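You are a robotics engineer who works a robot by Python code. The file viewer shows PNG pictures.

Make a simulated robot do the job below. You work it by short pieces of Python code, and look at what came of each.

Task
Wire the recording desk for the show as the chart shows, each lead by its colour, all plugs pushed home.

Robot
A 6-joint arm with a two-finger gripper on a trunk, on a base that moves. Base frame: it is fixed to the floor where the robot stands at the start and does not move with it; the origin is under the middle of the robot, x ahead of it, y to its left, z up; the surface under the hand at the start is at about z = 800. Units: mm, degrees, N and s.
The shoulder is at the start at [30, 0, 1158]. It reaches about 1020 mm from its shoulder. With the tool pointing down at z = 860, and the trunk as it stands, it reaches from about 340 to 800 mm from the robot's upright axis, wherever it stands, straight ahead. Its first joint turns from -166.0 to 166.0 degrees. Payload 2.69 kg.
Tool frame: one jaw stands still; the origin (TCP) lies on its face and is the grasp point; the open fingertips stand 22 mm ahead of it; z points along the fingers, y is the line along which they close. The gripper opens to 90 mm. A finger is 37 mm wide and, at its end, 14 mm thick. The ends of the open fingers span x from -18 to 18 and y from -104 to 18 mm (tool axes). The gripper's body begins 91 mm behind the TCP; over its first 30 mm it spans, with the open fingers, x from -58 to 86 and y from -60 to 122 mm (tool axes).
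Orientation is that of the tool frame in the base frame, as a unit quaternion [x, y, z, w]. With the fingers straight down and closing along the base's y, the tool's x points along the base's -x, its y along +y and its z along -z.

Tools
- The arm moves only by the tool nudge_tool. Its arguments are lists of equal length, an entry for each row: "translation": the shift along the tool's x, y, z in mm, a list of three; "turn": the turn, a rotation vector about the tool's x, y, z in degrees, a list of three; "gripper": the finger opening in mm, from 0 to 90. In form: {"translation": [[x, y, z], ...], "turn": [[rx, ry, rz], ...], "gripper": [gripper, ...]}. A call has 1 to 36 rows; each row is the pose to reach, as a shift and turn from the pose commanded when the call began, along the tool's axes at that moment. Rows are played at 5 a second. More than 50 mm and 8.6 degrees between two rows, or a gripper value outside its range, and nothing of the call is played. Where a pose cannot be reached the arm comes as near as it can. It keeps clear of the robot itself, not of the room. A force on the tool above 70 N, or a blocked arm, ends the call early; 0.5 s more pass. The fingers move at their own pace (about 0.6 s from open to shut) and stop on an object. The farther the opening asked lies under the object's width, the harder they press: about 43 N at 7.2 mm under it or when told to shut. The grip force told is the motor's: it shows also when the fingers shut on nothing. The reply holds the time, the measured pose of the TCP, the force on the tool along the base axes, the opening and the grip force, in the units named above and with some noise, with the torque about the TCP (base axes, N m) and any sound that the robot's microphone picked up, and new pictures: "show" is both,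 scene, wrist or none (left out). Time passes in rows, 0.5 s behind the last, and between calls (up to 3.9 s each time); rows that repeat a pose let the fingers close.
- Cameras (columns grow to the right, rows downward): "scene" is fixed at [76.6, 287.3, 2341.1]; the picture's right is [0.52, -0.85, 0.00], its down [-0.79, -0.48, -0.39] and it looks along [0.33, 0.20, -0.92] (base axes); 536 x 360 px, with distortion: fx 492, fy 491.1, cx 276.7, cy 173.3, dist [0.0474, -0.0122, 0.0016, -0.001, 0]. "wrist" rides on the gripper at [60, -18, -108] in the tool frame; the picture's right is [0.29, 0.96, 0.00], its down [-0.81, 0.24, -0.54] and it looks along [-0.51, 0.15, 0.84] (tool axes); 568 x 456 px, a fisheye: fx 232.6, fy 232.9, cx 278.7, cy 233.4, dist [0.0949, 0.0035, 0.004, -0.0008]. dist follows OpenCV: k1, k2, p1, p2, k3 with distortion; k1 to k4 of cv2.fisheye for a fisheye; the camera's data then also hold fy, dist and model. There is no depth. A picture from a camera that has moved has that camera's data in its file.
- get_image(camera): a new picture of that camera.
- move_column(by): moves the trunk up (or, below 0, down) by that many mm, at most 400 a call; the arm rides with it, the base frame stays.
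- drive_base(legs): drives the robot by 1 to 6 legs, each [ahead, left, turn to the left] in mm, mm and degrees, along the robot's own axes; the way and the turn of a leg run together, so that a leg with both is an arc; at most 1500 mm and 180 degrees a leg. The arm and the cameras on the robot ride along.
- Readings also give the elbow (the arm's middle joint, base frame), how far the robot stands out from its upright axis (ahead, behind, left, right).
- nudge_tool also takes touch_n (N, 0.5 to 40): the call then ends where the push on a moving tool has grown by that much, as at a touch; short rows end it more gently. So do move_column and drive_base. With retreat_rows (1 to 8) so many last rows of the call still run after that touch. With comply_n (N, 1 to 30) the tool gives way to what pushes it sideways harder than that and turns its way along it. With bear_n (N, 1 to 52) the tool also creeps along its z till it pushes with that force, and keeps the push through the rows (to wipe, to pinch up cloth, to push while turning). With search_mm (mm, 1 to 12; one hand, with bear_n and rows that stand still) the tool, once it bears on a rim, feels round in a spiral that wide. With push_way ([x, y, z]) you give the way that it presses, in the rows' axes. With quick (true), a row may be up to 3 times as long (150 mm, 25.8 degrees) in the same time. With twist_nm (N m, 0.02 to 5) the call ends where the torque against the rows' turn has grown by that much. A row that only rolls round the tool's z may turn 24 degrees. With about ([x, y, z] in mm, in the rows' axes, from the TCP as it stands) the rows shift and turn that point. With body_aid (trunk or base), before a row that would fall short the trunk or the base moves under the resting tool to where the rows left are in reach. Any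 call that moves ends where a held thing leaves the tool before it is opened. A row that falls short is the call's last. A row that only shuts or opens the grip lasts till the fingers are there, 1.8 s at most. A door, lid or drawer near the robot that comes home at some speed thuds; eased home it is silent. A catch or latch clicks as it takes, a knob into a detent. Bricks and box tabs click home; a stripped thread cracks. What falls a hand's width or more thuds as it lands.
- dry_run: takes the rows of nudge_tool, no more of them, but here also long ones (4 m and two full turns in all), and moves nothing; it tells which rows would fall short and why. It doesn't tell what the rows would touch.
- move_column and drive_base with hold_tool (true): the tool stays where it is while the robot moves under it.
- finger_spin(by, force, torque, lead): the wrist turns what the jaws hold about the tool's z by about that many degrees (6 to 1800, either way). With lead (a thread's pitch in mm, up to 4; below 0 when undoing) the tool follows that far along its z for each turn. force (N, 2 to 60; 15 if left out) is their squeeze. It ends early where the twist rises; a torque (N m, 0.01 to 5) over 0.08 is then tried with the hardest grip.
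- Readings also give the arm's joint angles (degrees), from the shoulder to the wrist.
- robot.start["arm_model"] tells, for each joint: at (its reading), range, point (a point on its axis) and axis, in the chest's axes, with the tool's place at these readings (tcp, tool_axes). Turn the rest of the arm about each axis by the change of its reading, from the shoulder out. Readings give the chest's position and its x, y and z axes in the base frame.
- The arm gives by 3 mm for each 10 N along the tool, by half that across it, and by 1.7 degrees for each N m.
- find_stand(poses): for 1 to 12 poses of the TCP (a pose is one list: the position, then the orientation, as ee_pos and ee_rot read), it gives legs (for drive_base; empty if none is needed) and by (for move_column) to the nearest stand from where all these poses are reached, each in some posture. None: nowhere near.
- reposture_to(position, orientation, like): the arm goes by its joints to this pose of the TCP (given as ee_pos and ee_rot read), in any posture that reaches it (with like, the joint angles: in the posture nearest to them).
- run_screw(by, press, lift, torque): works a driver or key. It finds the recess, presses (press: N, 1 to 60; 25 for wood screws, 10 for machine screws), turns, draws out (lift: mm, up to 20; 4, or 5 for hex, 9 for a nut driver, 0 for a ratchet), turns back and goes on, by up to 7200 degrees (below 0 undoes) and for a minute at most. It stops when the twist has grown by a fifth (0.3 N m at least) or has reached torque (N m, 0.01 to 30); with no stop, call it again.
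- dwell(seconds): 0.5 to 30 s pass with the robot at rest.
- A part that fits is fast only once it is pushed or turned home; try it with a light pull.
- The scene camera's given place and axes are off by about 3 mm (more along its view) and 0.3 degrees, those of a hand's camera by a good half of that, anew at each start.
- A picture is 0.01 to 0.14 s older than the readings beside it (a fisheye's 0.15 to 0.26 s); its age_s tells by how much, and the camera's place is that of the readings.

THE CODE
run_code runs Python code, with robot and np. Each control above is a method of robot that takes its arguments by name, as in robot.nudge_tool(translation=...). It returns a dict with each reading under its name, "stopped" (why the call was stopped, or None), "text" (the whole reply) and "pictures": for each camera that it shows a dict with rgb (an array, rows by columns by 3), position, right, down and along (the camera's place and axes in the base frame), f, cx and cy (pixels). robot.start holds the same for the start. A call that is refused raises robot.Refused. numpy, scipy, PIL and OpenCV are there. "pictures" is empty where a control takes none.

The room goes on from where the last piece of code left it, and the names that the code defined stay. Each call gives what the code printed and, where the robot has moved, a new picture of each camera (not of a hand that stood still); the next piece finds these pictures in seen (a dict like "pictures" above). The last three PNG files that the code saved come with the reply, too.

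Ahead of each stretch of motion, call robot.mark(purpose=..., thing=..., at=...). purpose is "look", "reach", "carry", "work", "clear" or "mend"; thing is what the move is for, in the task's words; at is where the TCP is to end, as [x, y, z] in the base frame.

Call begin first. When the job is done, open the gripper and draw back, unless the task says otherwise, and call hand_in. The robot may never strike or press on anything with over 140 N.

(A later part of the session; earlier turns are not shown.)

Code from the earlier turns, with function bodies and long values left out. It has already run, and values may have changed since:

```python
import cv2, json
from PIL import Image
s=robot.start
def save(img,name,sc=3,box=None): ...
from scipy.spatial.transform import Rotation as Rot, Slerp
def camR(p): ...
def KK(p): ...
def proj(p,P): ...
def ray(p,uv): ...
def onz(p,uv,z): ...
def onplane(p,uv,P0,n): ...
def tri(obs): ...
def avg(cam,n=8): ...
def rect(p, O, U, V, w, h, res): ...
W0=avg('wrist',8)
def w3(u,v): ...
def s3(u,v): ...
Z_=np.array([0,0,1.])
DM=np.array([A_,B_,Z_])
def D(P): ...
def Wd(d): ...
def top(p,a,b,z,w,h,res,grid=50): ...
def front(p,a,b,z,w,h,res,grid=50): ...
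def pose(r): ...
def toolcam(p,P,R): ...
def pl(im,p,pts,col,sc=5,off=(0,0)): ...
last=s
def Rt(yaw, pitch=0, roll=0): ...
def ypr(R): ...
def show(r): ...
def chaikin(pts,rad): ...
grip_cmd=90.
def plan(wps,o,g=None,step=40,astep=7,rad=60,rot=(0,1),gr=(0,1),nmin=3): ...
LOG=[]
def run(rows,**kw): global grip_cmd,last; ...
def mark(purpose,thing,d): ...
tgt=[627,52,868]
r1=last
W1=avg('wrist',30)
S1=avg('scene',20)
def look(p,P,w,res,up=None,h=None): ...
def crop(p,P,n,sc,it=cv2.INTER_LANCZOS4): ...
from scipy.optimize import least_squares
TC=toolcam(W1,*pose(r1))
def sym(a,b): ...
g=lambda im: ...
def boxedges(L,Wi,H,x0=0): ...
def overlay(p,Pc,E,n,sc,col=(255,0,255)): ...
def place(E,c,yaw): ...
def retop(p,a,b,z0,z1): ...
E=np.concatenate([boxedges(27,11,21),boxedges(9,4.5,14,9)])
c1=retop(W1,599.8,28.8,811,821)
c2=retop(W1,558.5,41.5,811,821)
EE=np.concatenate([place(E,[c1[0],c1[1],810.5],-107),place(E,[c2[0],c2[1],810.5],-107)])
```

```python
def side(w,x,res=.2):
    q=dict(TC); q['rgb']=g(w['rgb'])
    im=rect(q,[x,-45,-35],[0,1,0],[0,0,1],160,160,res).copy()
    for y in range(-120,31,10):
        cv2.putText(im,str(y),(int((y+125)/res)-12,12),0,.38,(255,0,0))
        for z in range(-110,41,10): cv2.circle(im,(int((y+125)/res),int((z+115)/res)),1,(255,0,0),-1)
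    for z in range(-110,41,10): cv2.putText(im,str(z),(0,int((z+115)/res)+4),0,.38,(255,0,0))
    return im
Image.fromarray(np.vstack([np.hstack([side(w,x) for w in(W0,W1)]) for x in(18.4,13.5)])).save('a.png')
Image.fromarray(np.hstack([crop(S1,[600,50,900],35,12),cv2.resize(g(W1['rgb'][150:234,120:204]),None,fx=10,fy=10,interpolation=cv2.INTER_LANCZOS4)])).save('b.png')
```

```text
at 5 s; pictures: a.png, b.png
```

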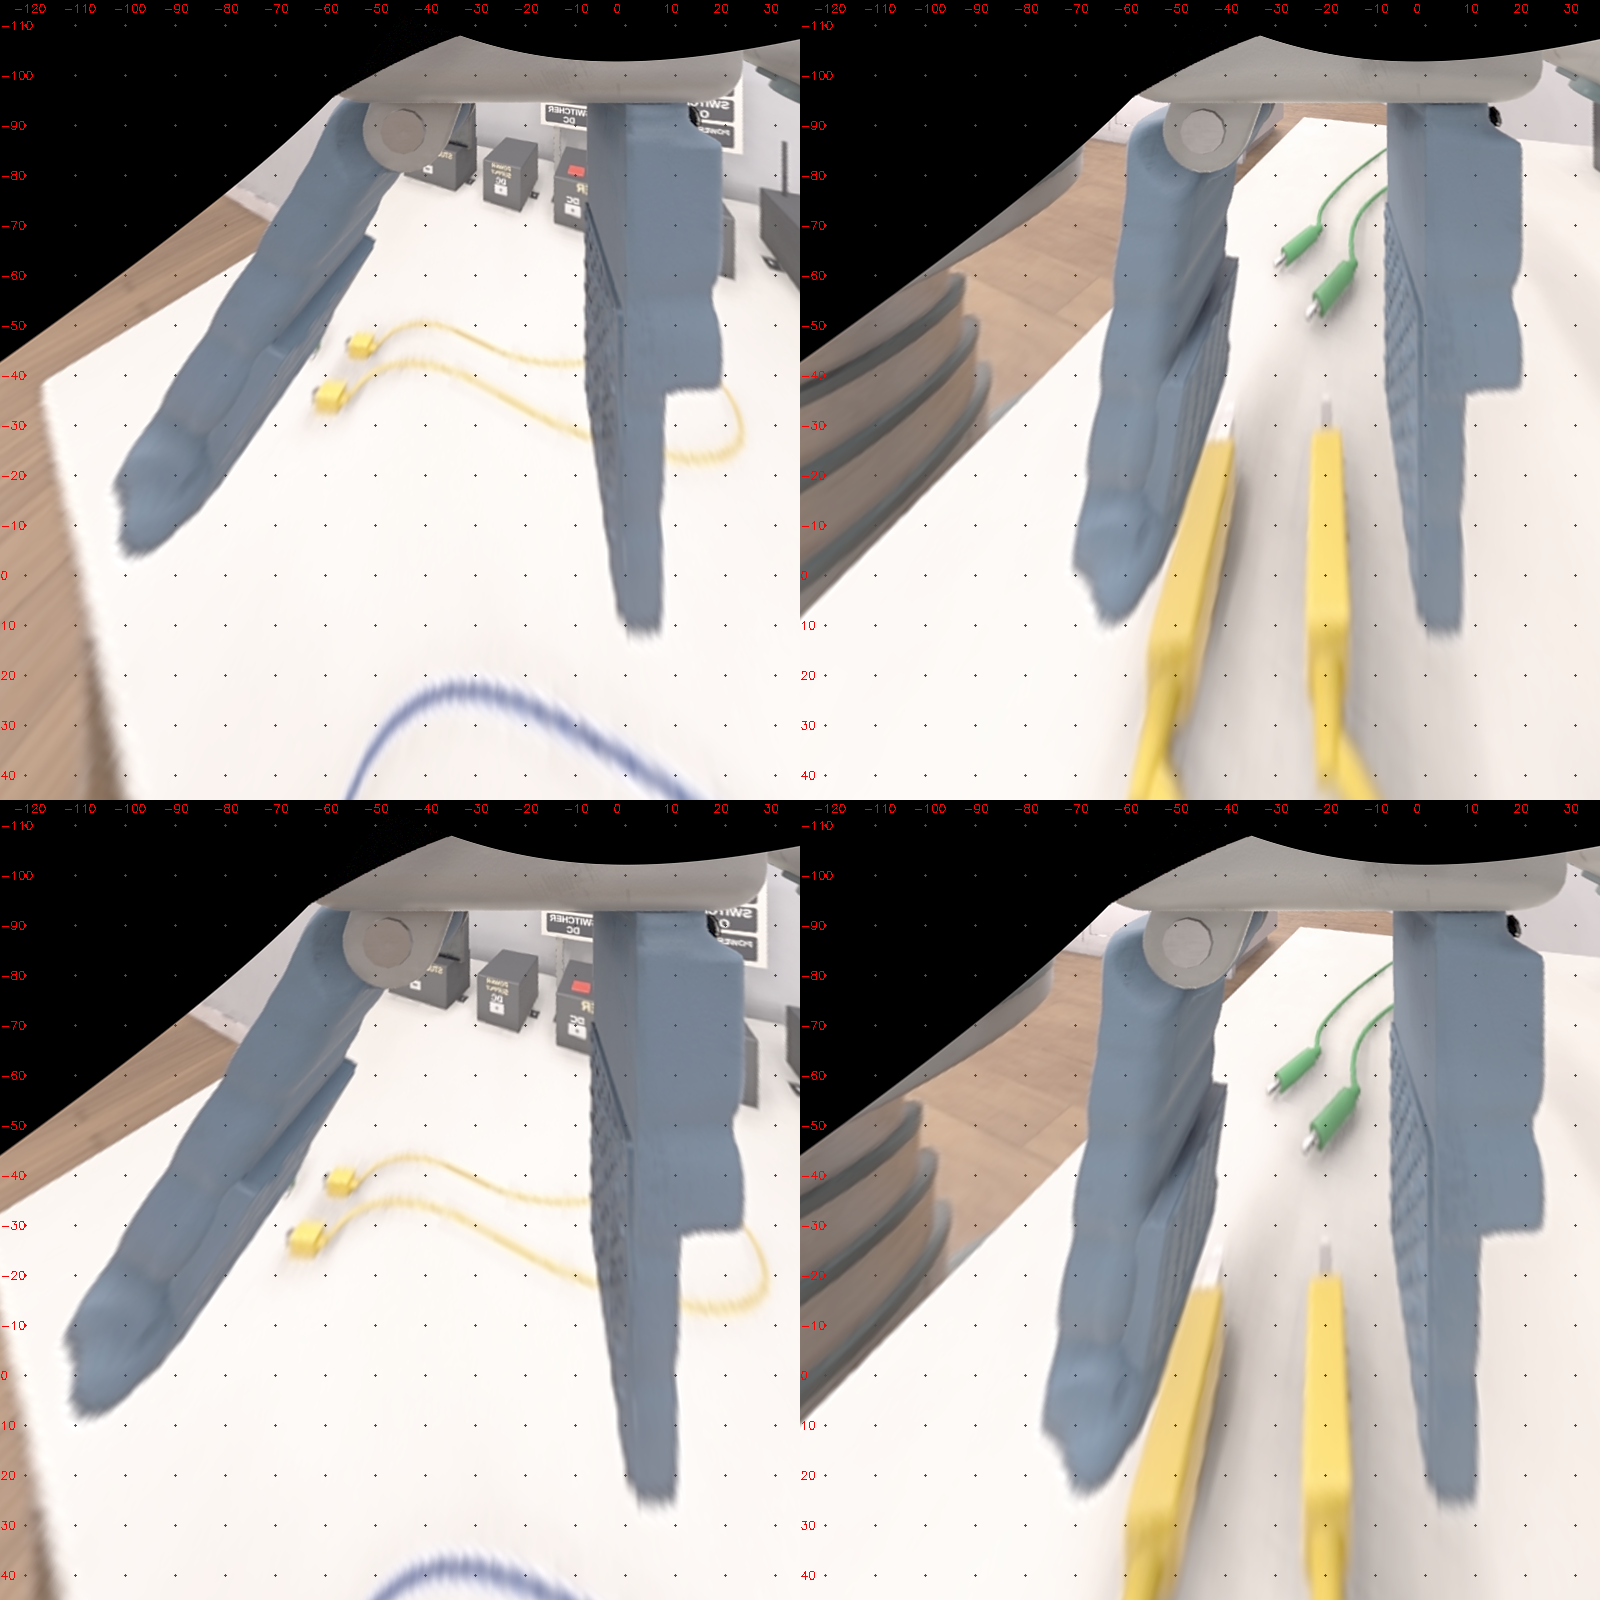

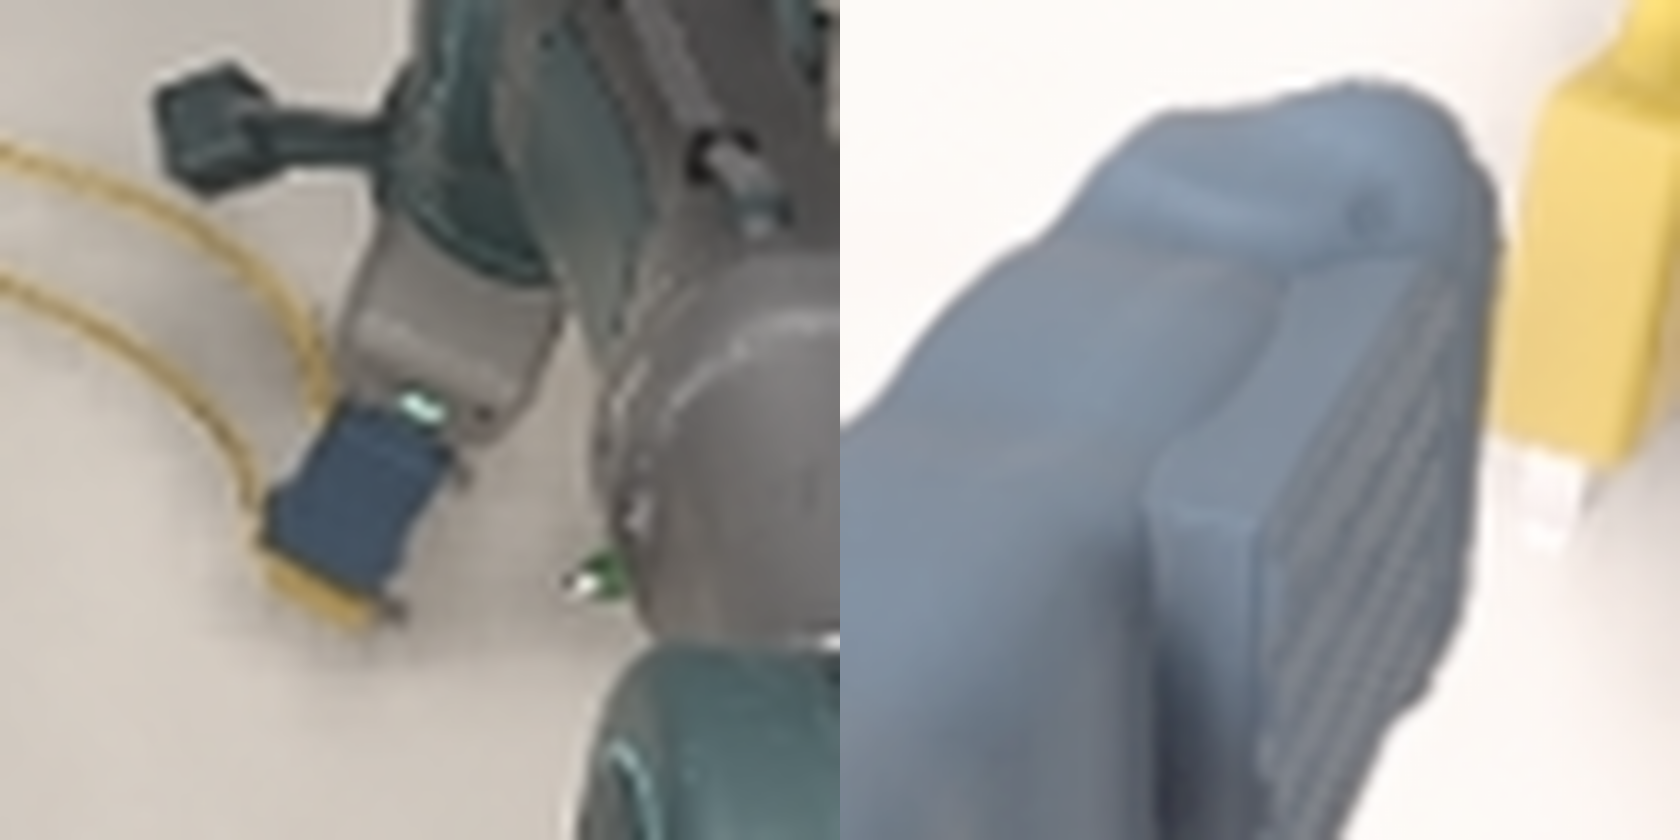

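```python
Image.fromarray(np.vstack([np.hstack([top(w,620,90,803,200,140,.25,10) for w in(W0,W1)]),np.hstack([top(w,915,-30,801,200,140,.25,10) for w in(W0,W1)])])).save('a.png')
Image.fromarray(np.hstack([top(w,480,-270,801,200,140,.25,10) for w in(W0,W1)])).save('b.png')
Image.fromarray(top(S1,800,400,803,1500,800,1)).save('c.png')
print(D(W0['position']),D(W1['position']))
print([robot.get_image(camera='wrist')['pictures']['wrist']['position'] for i in range(3)])
```

```text
[ 419.07683568  367.53218335 1237.1       ] [624.09052904 113.59934669 977.1       ]
[array([547.6, 320.2, 977.1]), array([547.6, 320.2, 977.1]), array([547.6, 320.2, 977.1])]
at 5 s; pictures: a.png, b.png, c.png
```

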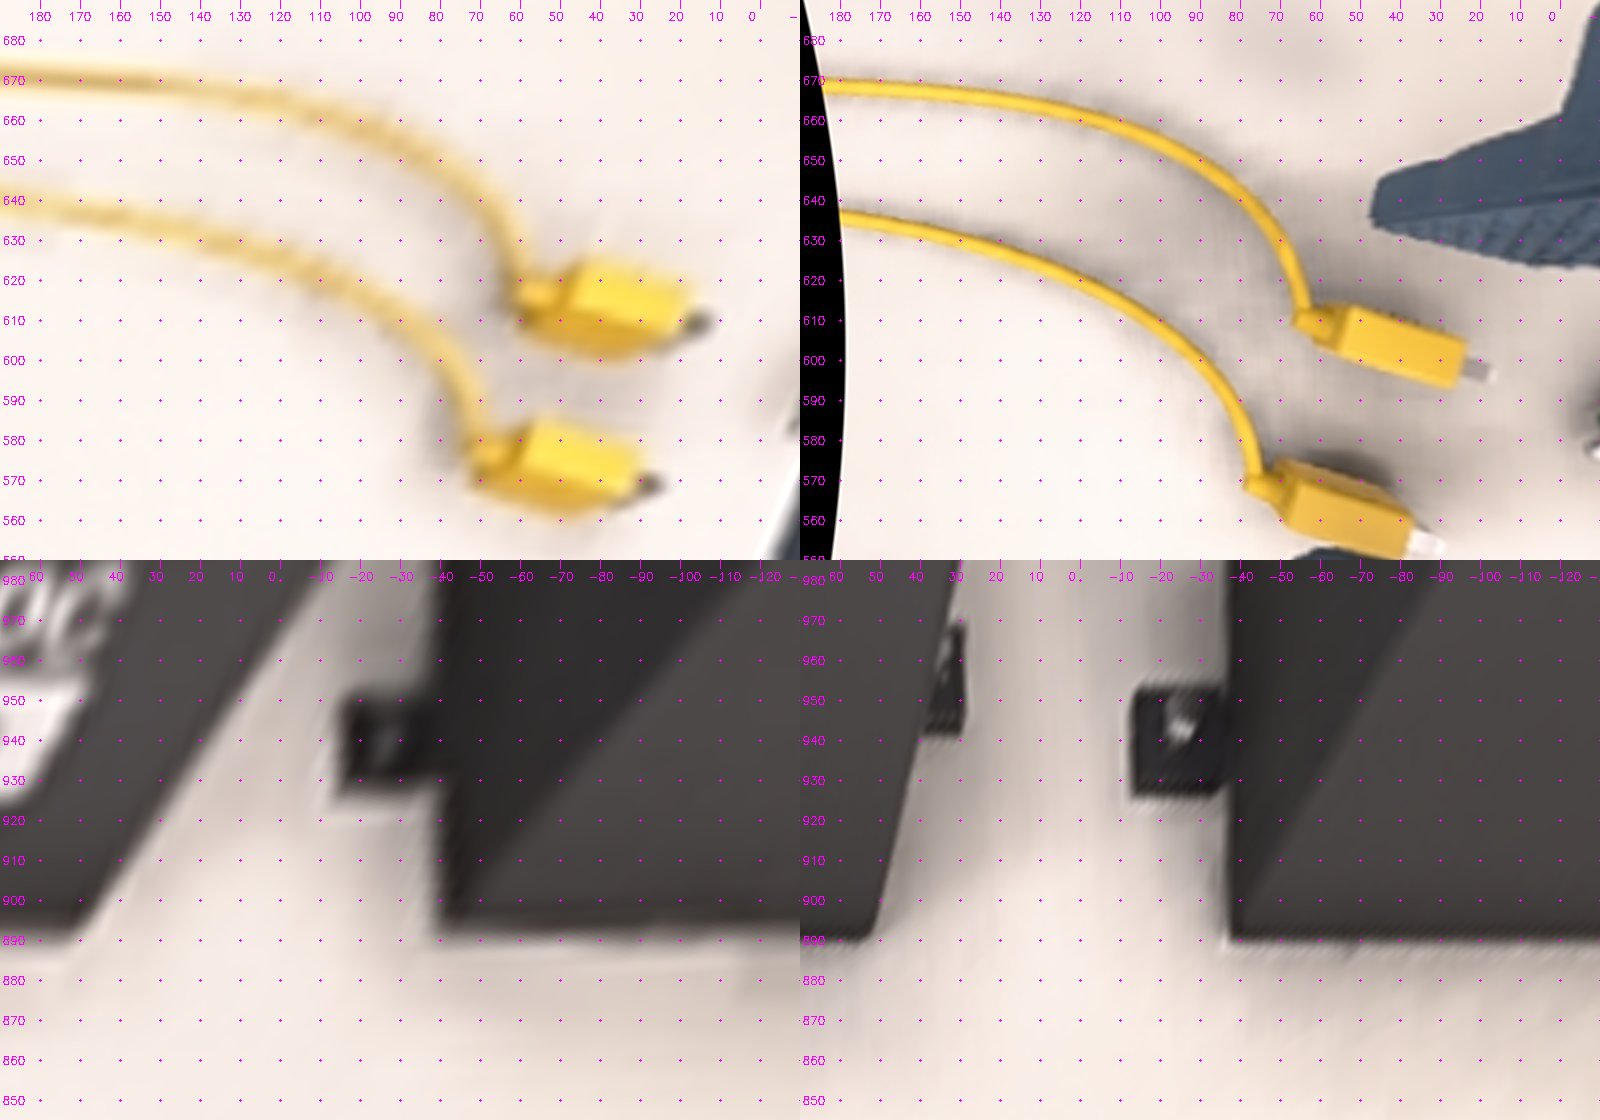

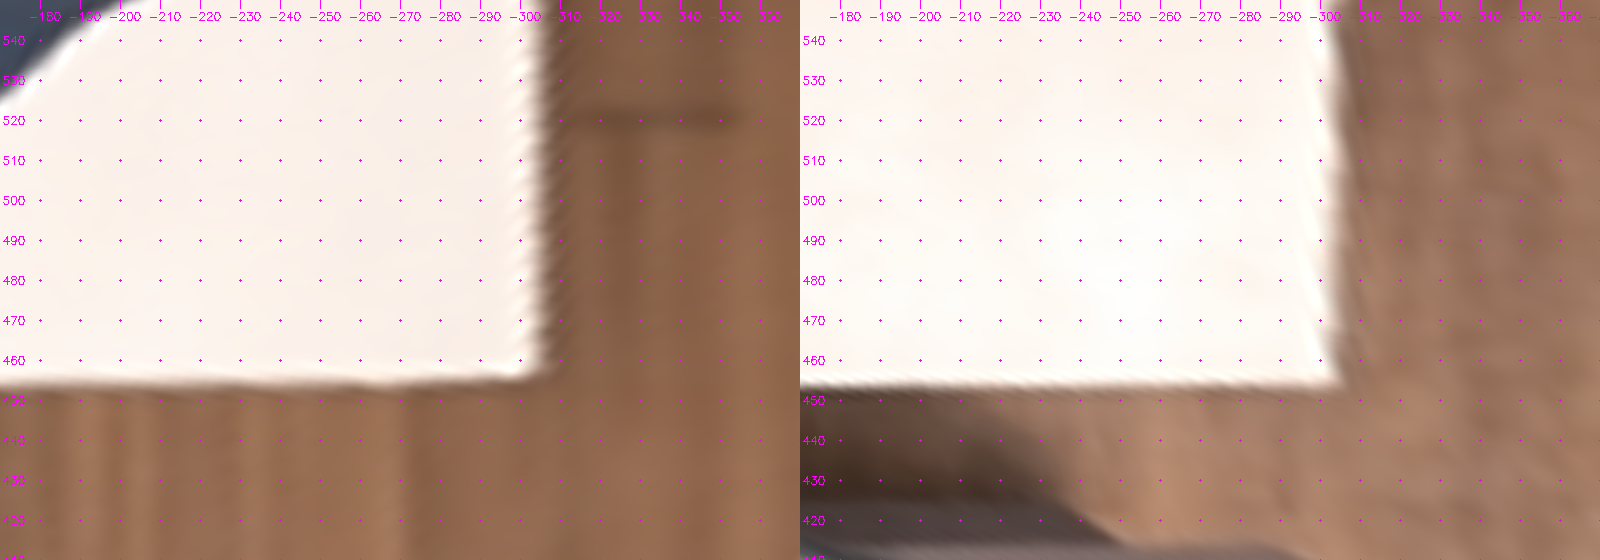

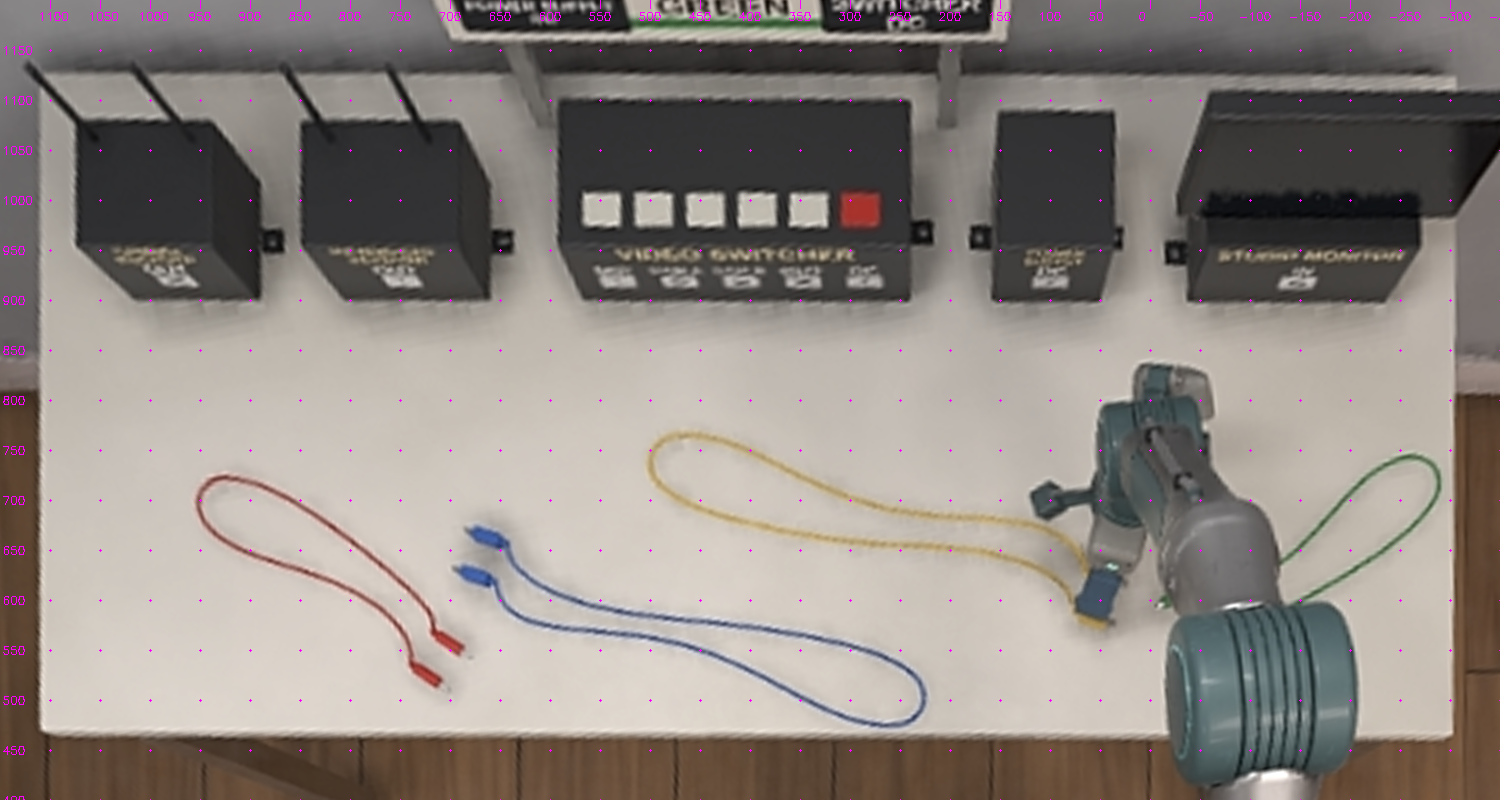

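```python
np.set_printoptions(suppress=True,linewidth=200)
ZT=801.
def FL(yaw):
    y=np.radians(yaw); return np.array([np.cos(y),np.sin(y),0]),np.array([-np.sin(y),np.cos(y),0])
def tcp_for(pt,o,loc): return np.array(pt,float)-DM@Rt(*o)@np.array(loc,float)
def rows_abs(ps,os_,gs):
    P,R=pose(last)
    return dict(translation=[(R.T@(Wd(q)-P)).round(3).tolist() for q in ps],turn=[Rot.from_matrix(R.T@Rt(*e)).as_rotvec(degrees=True).round(3).tolist() for e in os_],gripper=[float(x) for x in gs])
def rows_rel(ds,gs=None):
    P,R=pose(last)
    gs=[grip_cmd]*len(ds) if gs is None else (gs if np.ndim(gs) else [gs]*len(ds))
    return dict(translation=[(R.T@Wd(q)).round(3).tolist() for q in ds],turn=[[0,0,0]]*len(ds),gripper=[float(x) for x in gs])
def cat(*rs): return {k:sum([r[k] for r in rs],[]) for k in rs[0]}
yaw=-106.8; F,L=FL(yaw); o=[yaw,0,12]
base=np.array([567.8,44.3,ZT])-F*13
p0=tcp_for(base+L*6.5+Z_*10,o,[0,0,22])
mark('reach','near plug of the yellow lead',p0)
run(plan([p0+Z_*22,p0],o,32,step=12,astep=4,rad=10,rot=(0,.6),gr=(0,.5)))
W2=avg('wrist',8); r2=last
Image.fromarray(top(W2,570,55,821,120,100,.125,10)).save('b.png')
print(D(pose(last)[0]+pose(last)[1]@[0,0,22]))
Image.fromarray(np.hstack([side(W2,18.4),side(W2,13.5)])).save('a.png')
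```

```text
t 7.0 desk [571.9  57.7 831.8] ypr [-106.82    0.     11.69] F [ 0.6 -0.6  0.8] T [ 0.04 -0.    0.  ] open 32.2 0.0 stop None J [-29.5, 47.7, 0.0, 110.9, -26.0, 11.9, 141.4]
    ["joints allow a turn about the tool's z of: [30.0, -310.0]"]
[576.18134526  56.38173914 810.25610568]
at 7 s; pictures: scene, wrist, b.png, a.png
```

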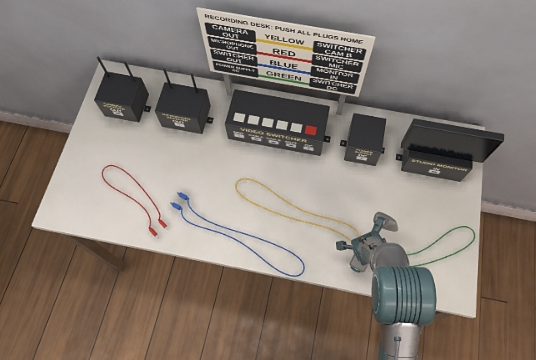

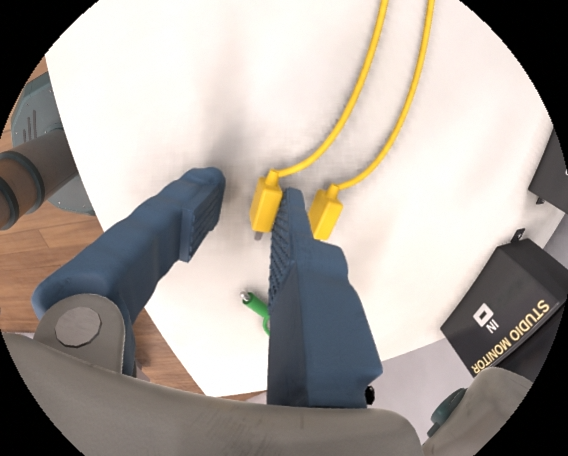

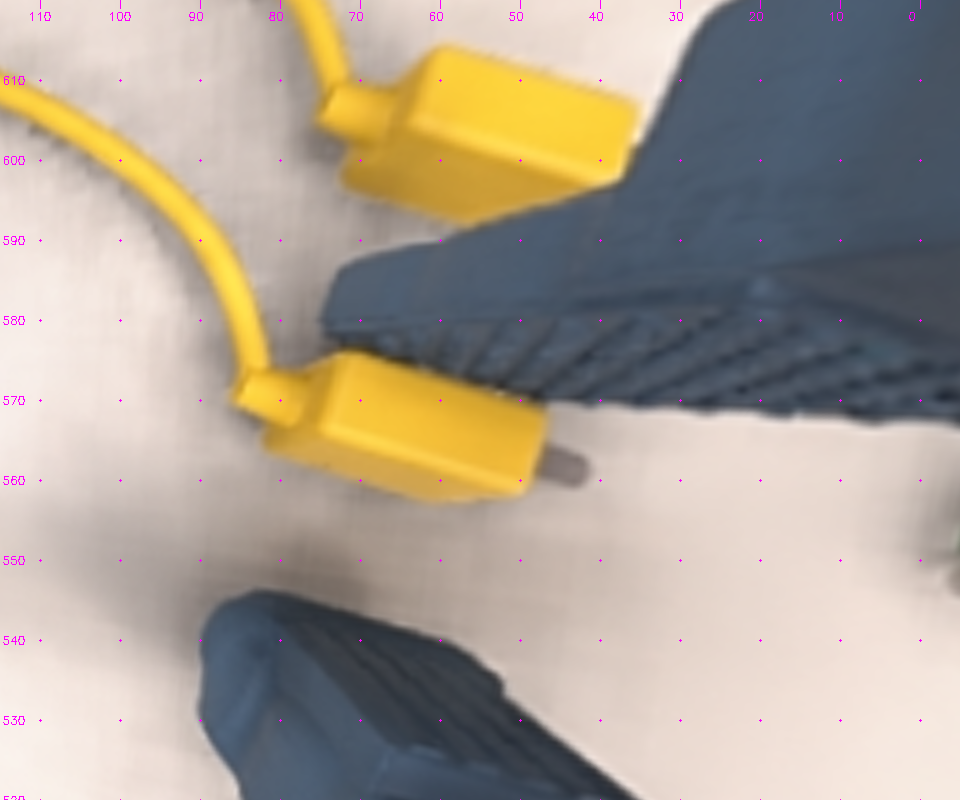

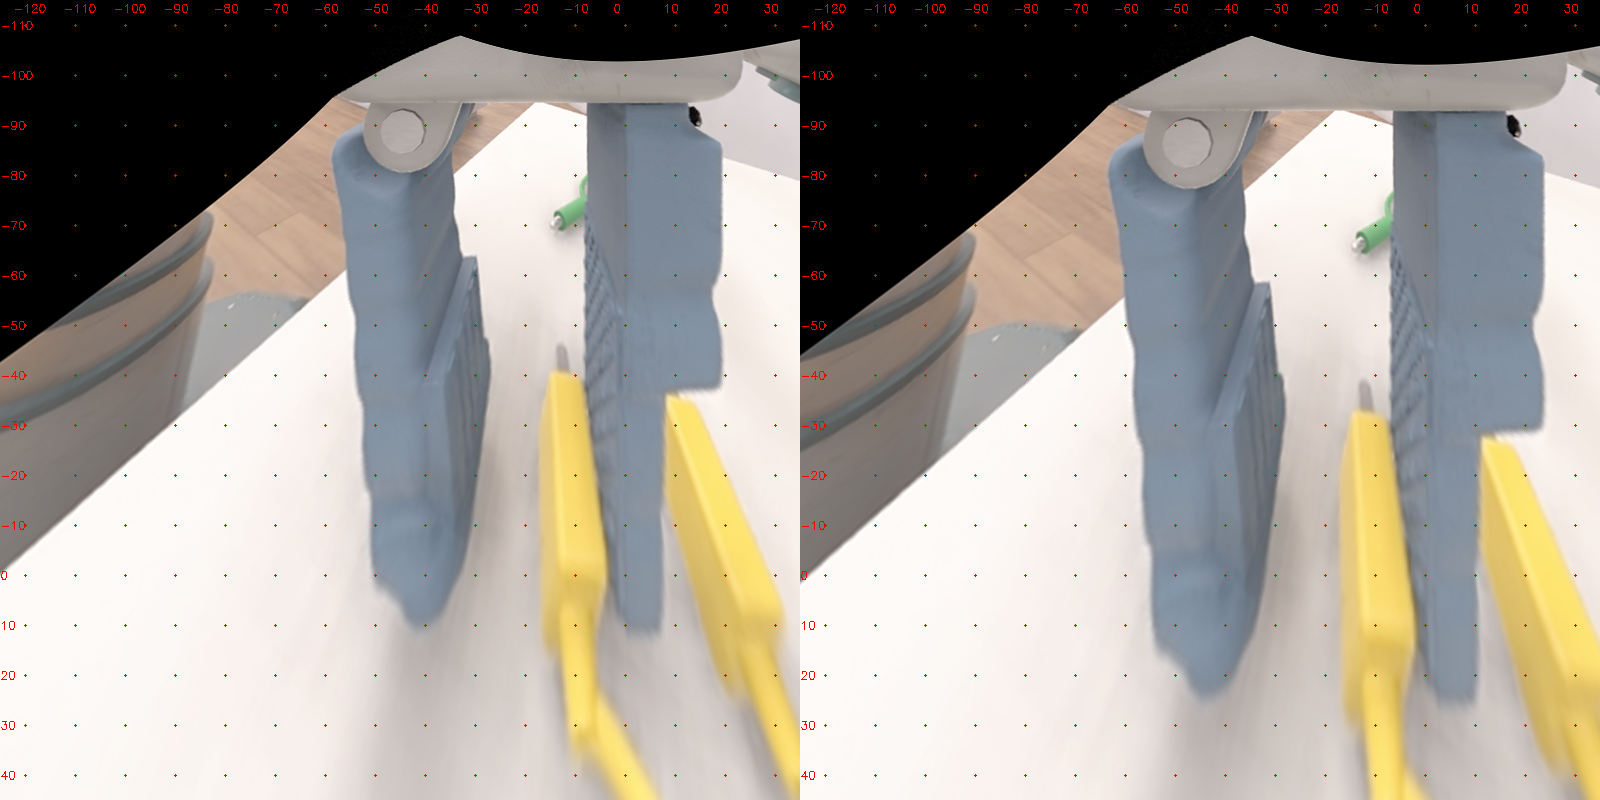

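```python
print(toolcam(W2,*pose(r2))['position'])
arc=[(1.5,.3),(4,2),(7,4.3),(10,6.2),(13,7.6),(16,8.6),(18,9)]
ds=[-L*a+Z_*h for a,h in arc]
mark('work','roll the yellow plug onto its flat side',D(pose(last)[0])+ds[-1])
run(rows_rel(ds))
W3=avg('wrist',8); r3=last
print(toolcam(W3,*pose(r3))['position'])
Image.fromarray(top(W3,555,60,812,120,100,.125,10)).save('b.png')
```

```text
[  61.28711238  -17.96203069 -108.48698221]
t 8.7 desk [553.1  61.9 842. ] ypr [-106.82    0.     11.69] F [-0.3 -0.6 -0.5] T [-0.01  0.01 -0.01] open 32.2 0.0 stop None J [-30.3, 45.4, 0.0, 114.2, -28.9, 11.1, 145.1]
    ["joints allow a turn about the tool's z of: [30.0, -320.0]"]
[  60.44957456  -17.13867913 -109.23572956]
at 9 s; pictures: scene, wrist, b.png
```

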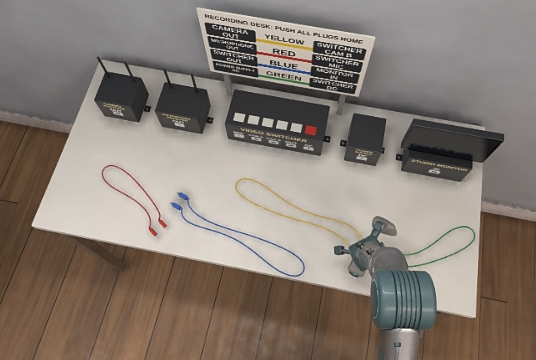

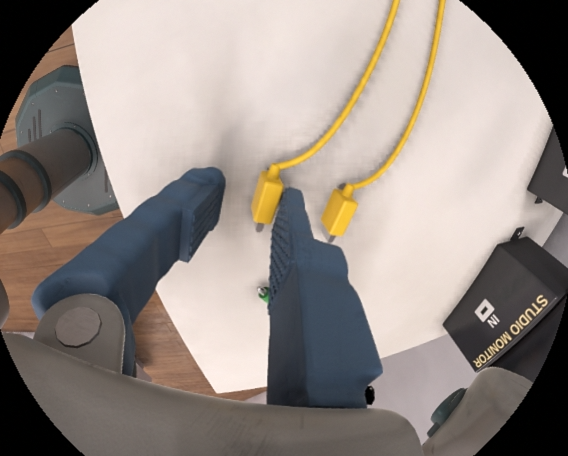

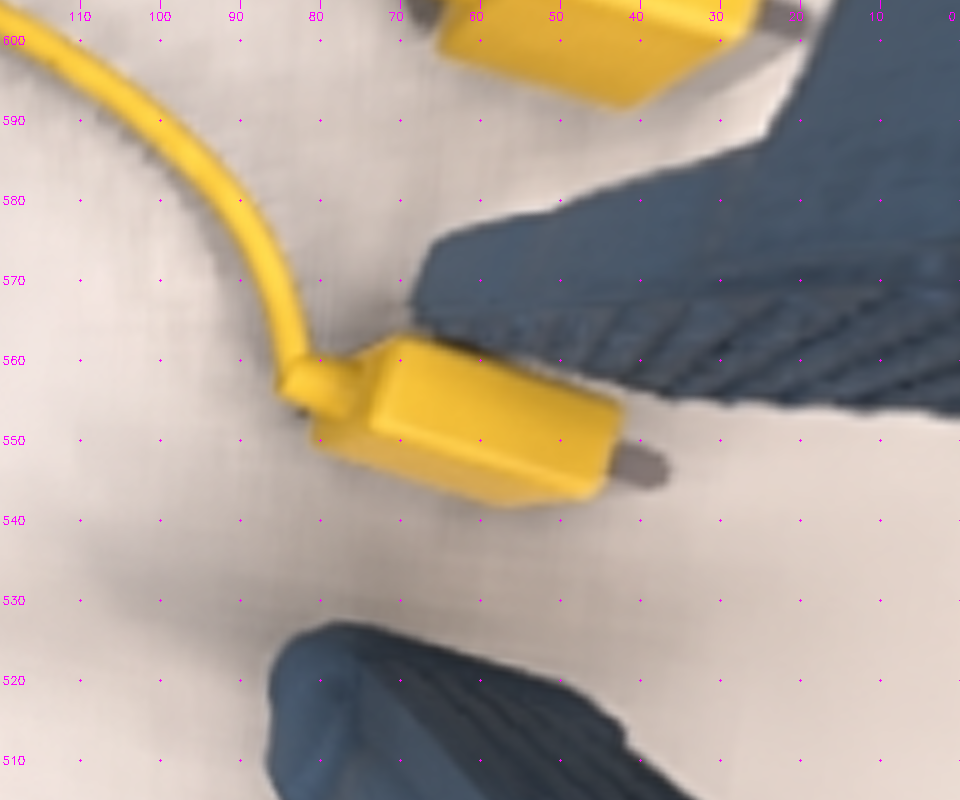

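```python
CAMT=np.array([60.6,-17.7,-108.5])
CAMR=Rot.from_matrix(np.array([camR(toolcam(w,*pose(r))) for w,r in[(W0,s),(W1,r1),(W2,r2),(W3,r3)]])).mean().as_matrix()
def campose(p):
    R=camR(p).T@CAMR; return p['position']-R@CAMT,R
def pose(r):
    if '_P' in r: return r['_P'],r['_R']
    return np.array(r['ee_pos'],float),Rot.from_quat(r['ee_rot']).as_matrix()
def fix(r):
    r['_P'],r['_R']=campose(robot.get_image(camera='wrist')['pictures']['wrist']); return r
def run(rows,**kw):
    global last,grip_cmd
    last=fix(robot.nudge_tool(**rows,**kw)); grip_cmd=rows['gripper'][-1]; LOG.append(last); show(last); return last
def here(): return D(pose(last)[0])
def tip(): P,R=pose(last); return D(P+R@[0,0,22])
fix(last); print(tip(), D(campose(W2)[0]), D(campose(W1)[0]), retop(W3,563.2,69.5,812,821),retop(W3,554.7,42,812,821))
mark('mend','roll the yellow plug onto its flat side',here()-L*8+Z_*1)
run(rows_rel([L*.7+Z_*2.5,Z_*5,-L*4+Z_*6,-L*7.7+Z_*5]+[-L*8+Z_*h for h in np.arange(4,-3.1,-.5)]),touch_n=2)
print(tip())
W4=avg('wrist',6)
Image.fromarray(top(W4,555,60,812,120,100,.125,10)).save('b.png')
```

```text
[557.92510965  60.23997136 821.41499382] [571.68823997  58.33566453 831.743782  ] [626.97170718  50.57517934 868.57556431] [561.19081357  73.65092617 821.        ] [553.26384728  48.00485875 821.        ]
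t 11.9 desk [546.5  64.9 842.3] ypr [-106.8    -0.17   11.73] F [-0.4 -0.1  0.5] T [-0.02 -0.02 -0.02] open 32.2 0.1 stop stopped in row 14: the force on the tool changed by as much as was asked; the commanded pose now lies on the row's line, as far along as the tool got J [-30.8, 44.9, 0.0, 115.5, -31.3, 10.5, 148.0]
    ["joints allow a turn about the tool's z of: [20.0, -320.0]", "stopped in row 14: the force on the tool changed by as much as was asked; the commanded pose now lies on the row's line, as far along as the tool got"]
[550.81089621  63.49884679 820.80432994]
at 12 s; pictures: scene, wrist, b.png
```

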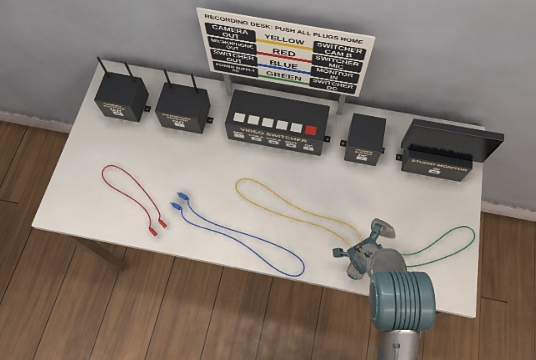

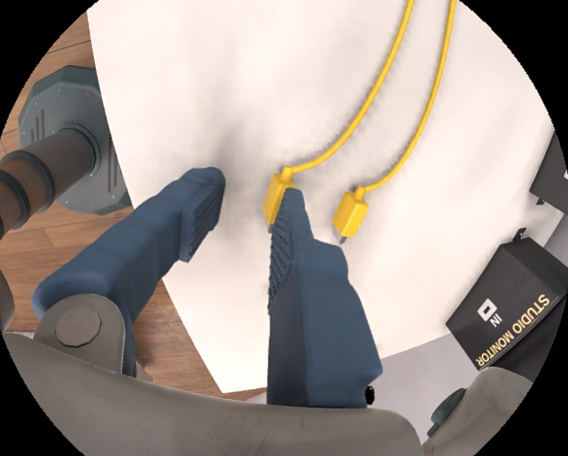

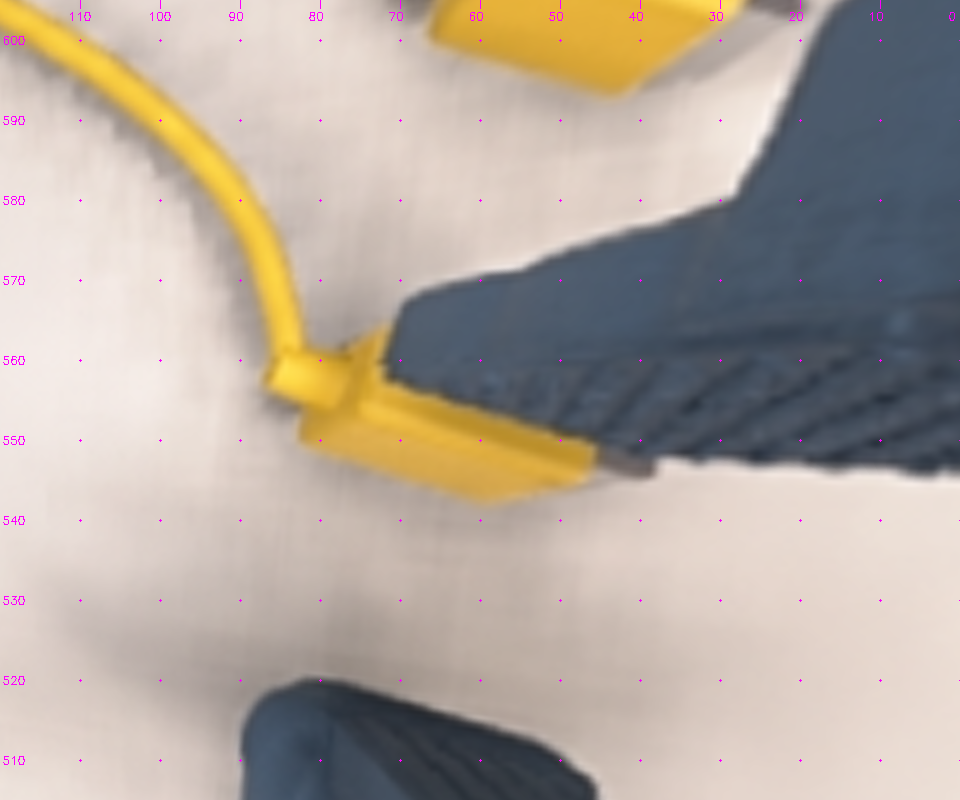

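```python
arc=[(0,-1),(2,-1.1),(4.5,-1),(8,-.3),(11,0),(14,-.1),(17,-.6),(20,-1.2)]
ds=[-L*a+Z_*h for a,h in arc]
mark('work','roll the yellow plug onto its flat side',here()+ds[-1])
run(rows_rel(ds))
W5=avg('wrist',8); print(tip())
Image.fromarray(top(W5,545,60,812,120,100,.125,10)).save('b.png')
```

```text
t 14.0 desk [527.1  70.7 842.7] ypr [-106.79   -0.12   11.86] F [-1.4 -0.6  4. ] T [-0.05 -0.01 -0.02] open 32.2 0.0 stop None J [-32.0, 44.0, 0.0, 118.6, -39.6, 8.9, 157.5]
    ["joints allow a turn about the tool's z of: [20.0, -330.0]"]
[531.41646034  69.3223477  821.14705462]
at 14 s; pictures: scene, wrist, b.png
```

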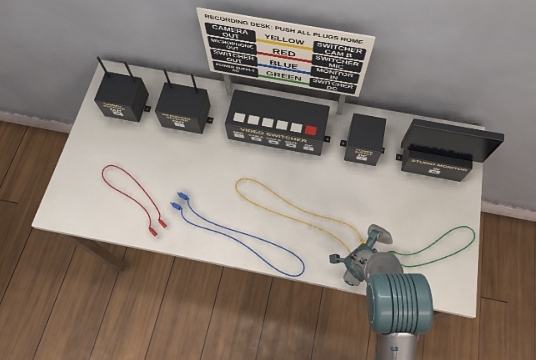

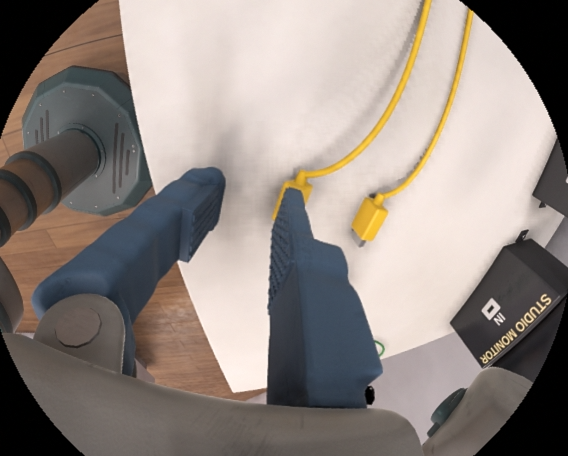

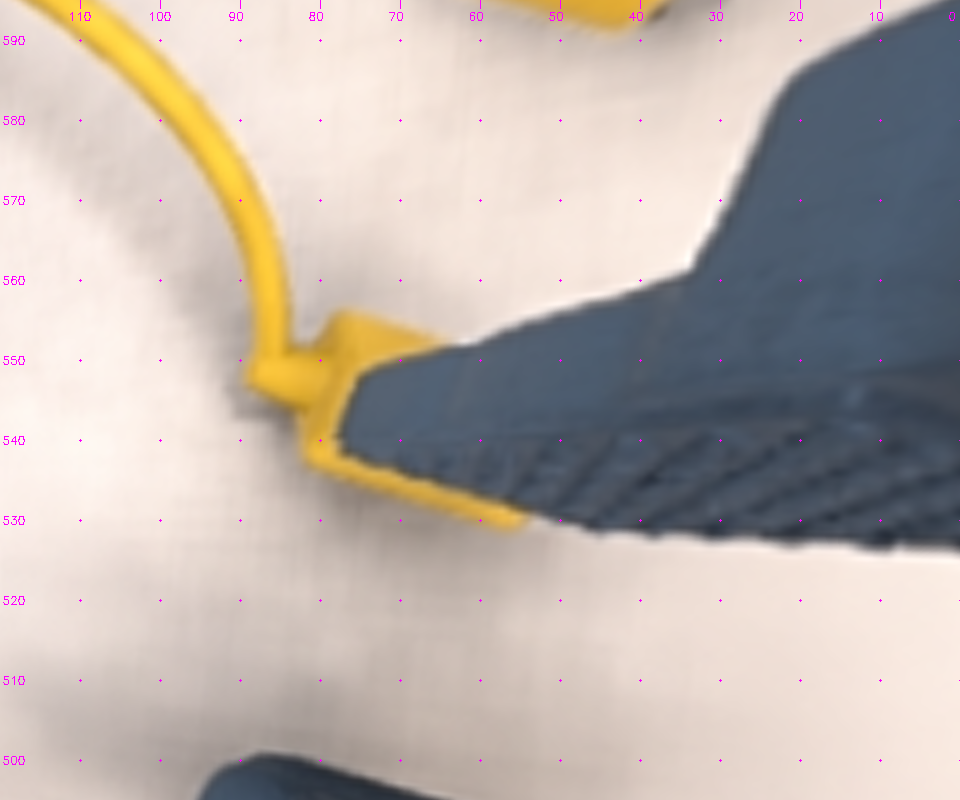

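```python
S5=avg('scene',8)
Image.fromarray(np.hstack([top(w,600,125,803,150,200,.3,10) for w in(W2,W4,W5)])).save('a.png')
Image.fromarray(np.vstack([top(w,660,280,803,560,240,.4,50) for w in(S1,S5)])).save('b.png')
save(W5['rgb'],'c.png',6,(220,0,500,240))
```

```text
at 14 s; pictures: a.png, b.png, c.png
```

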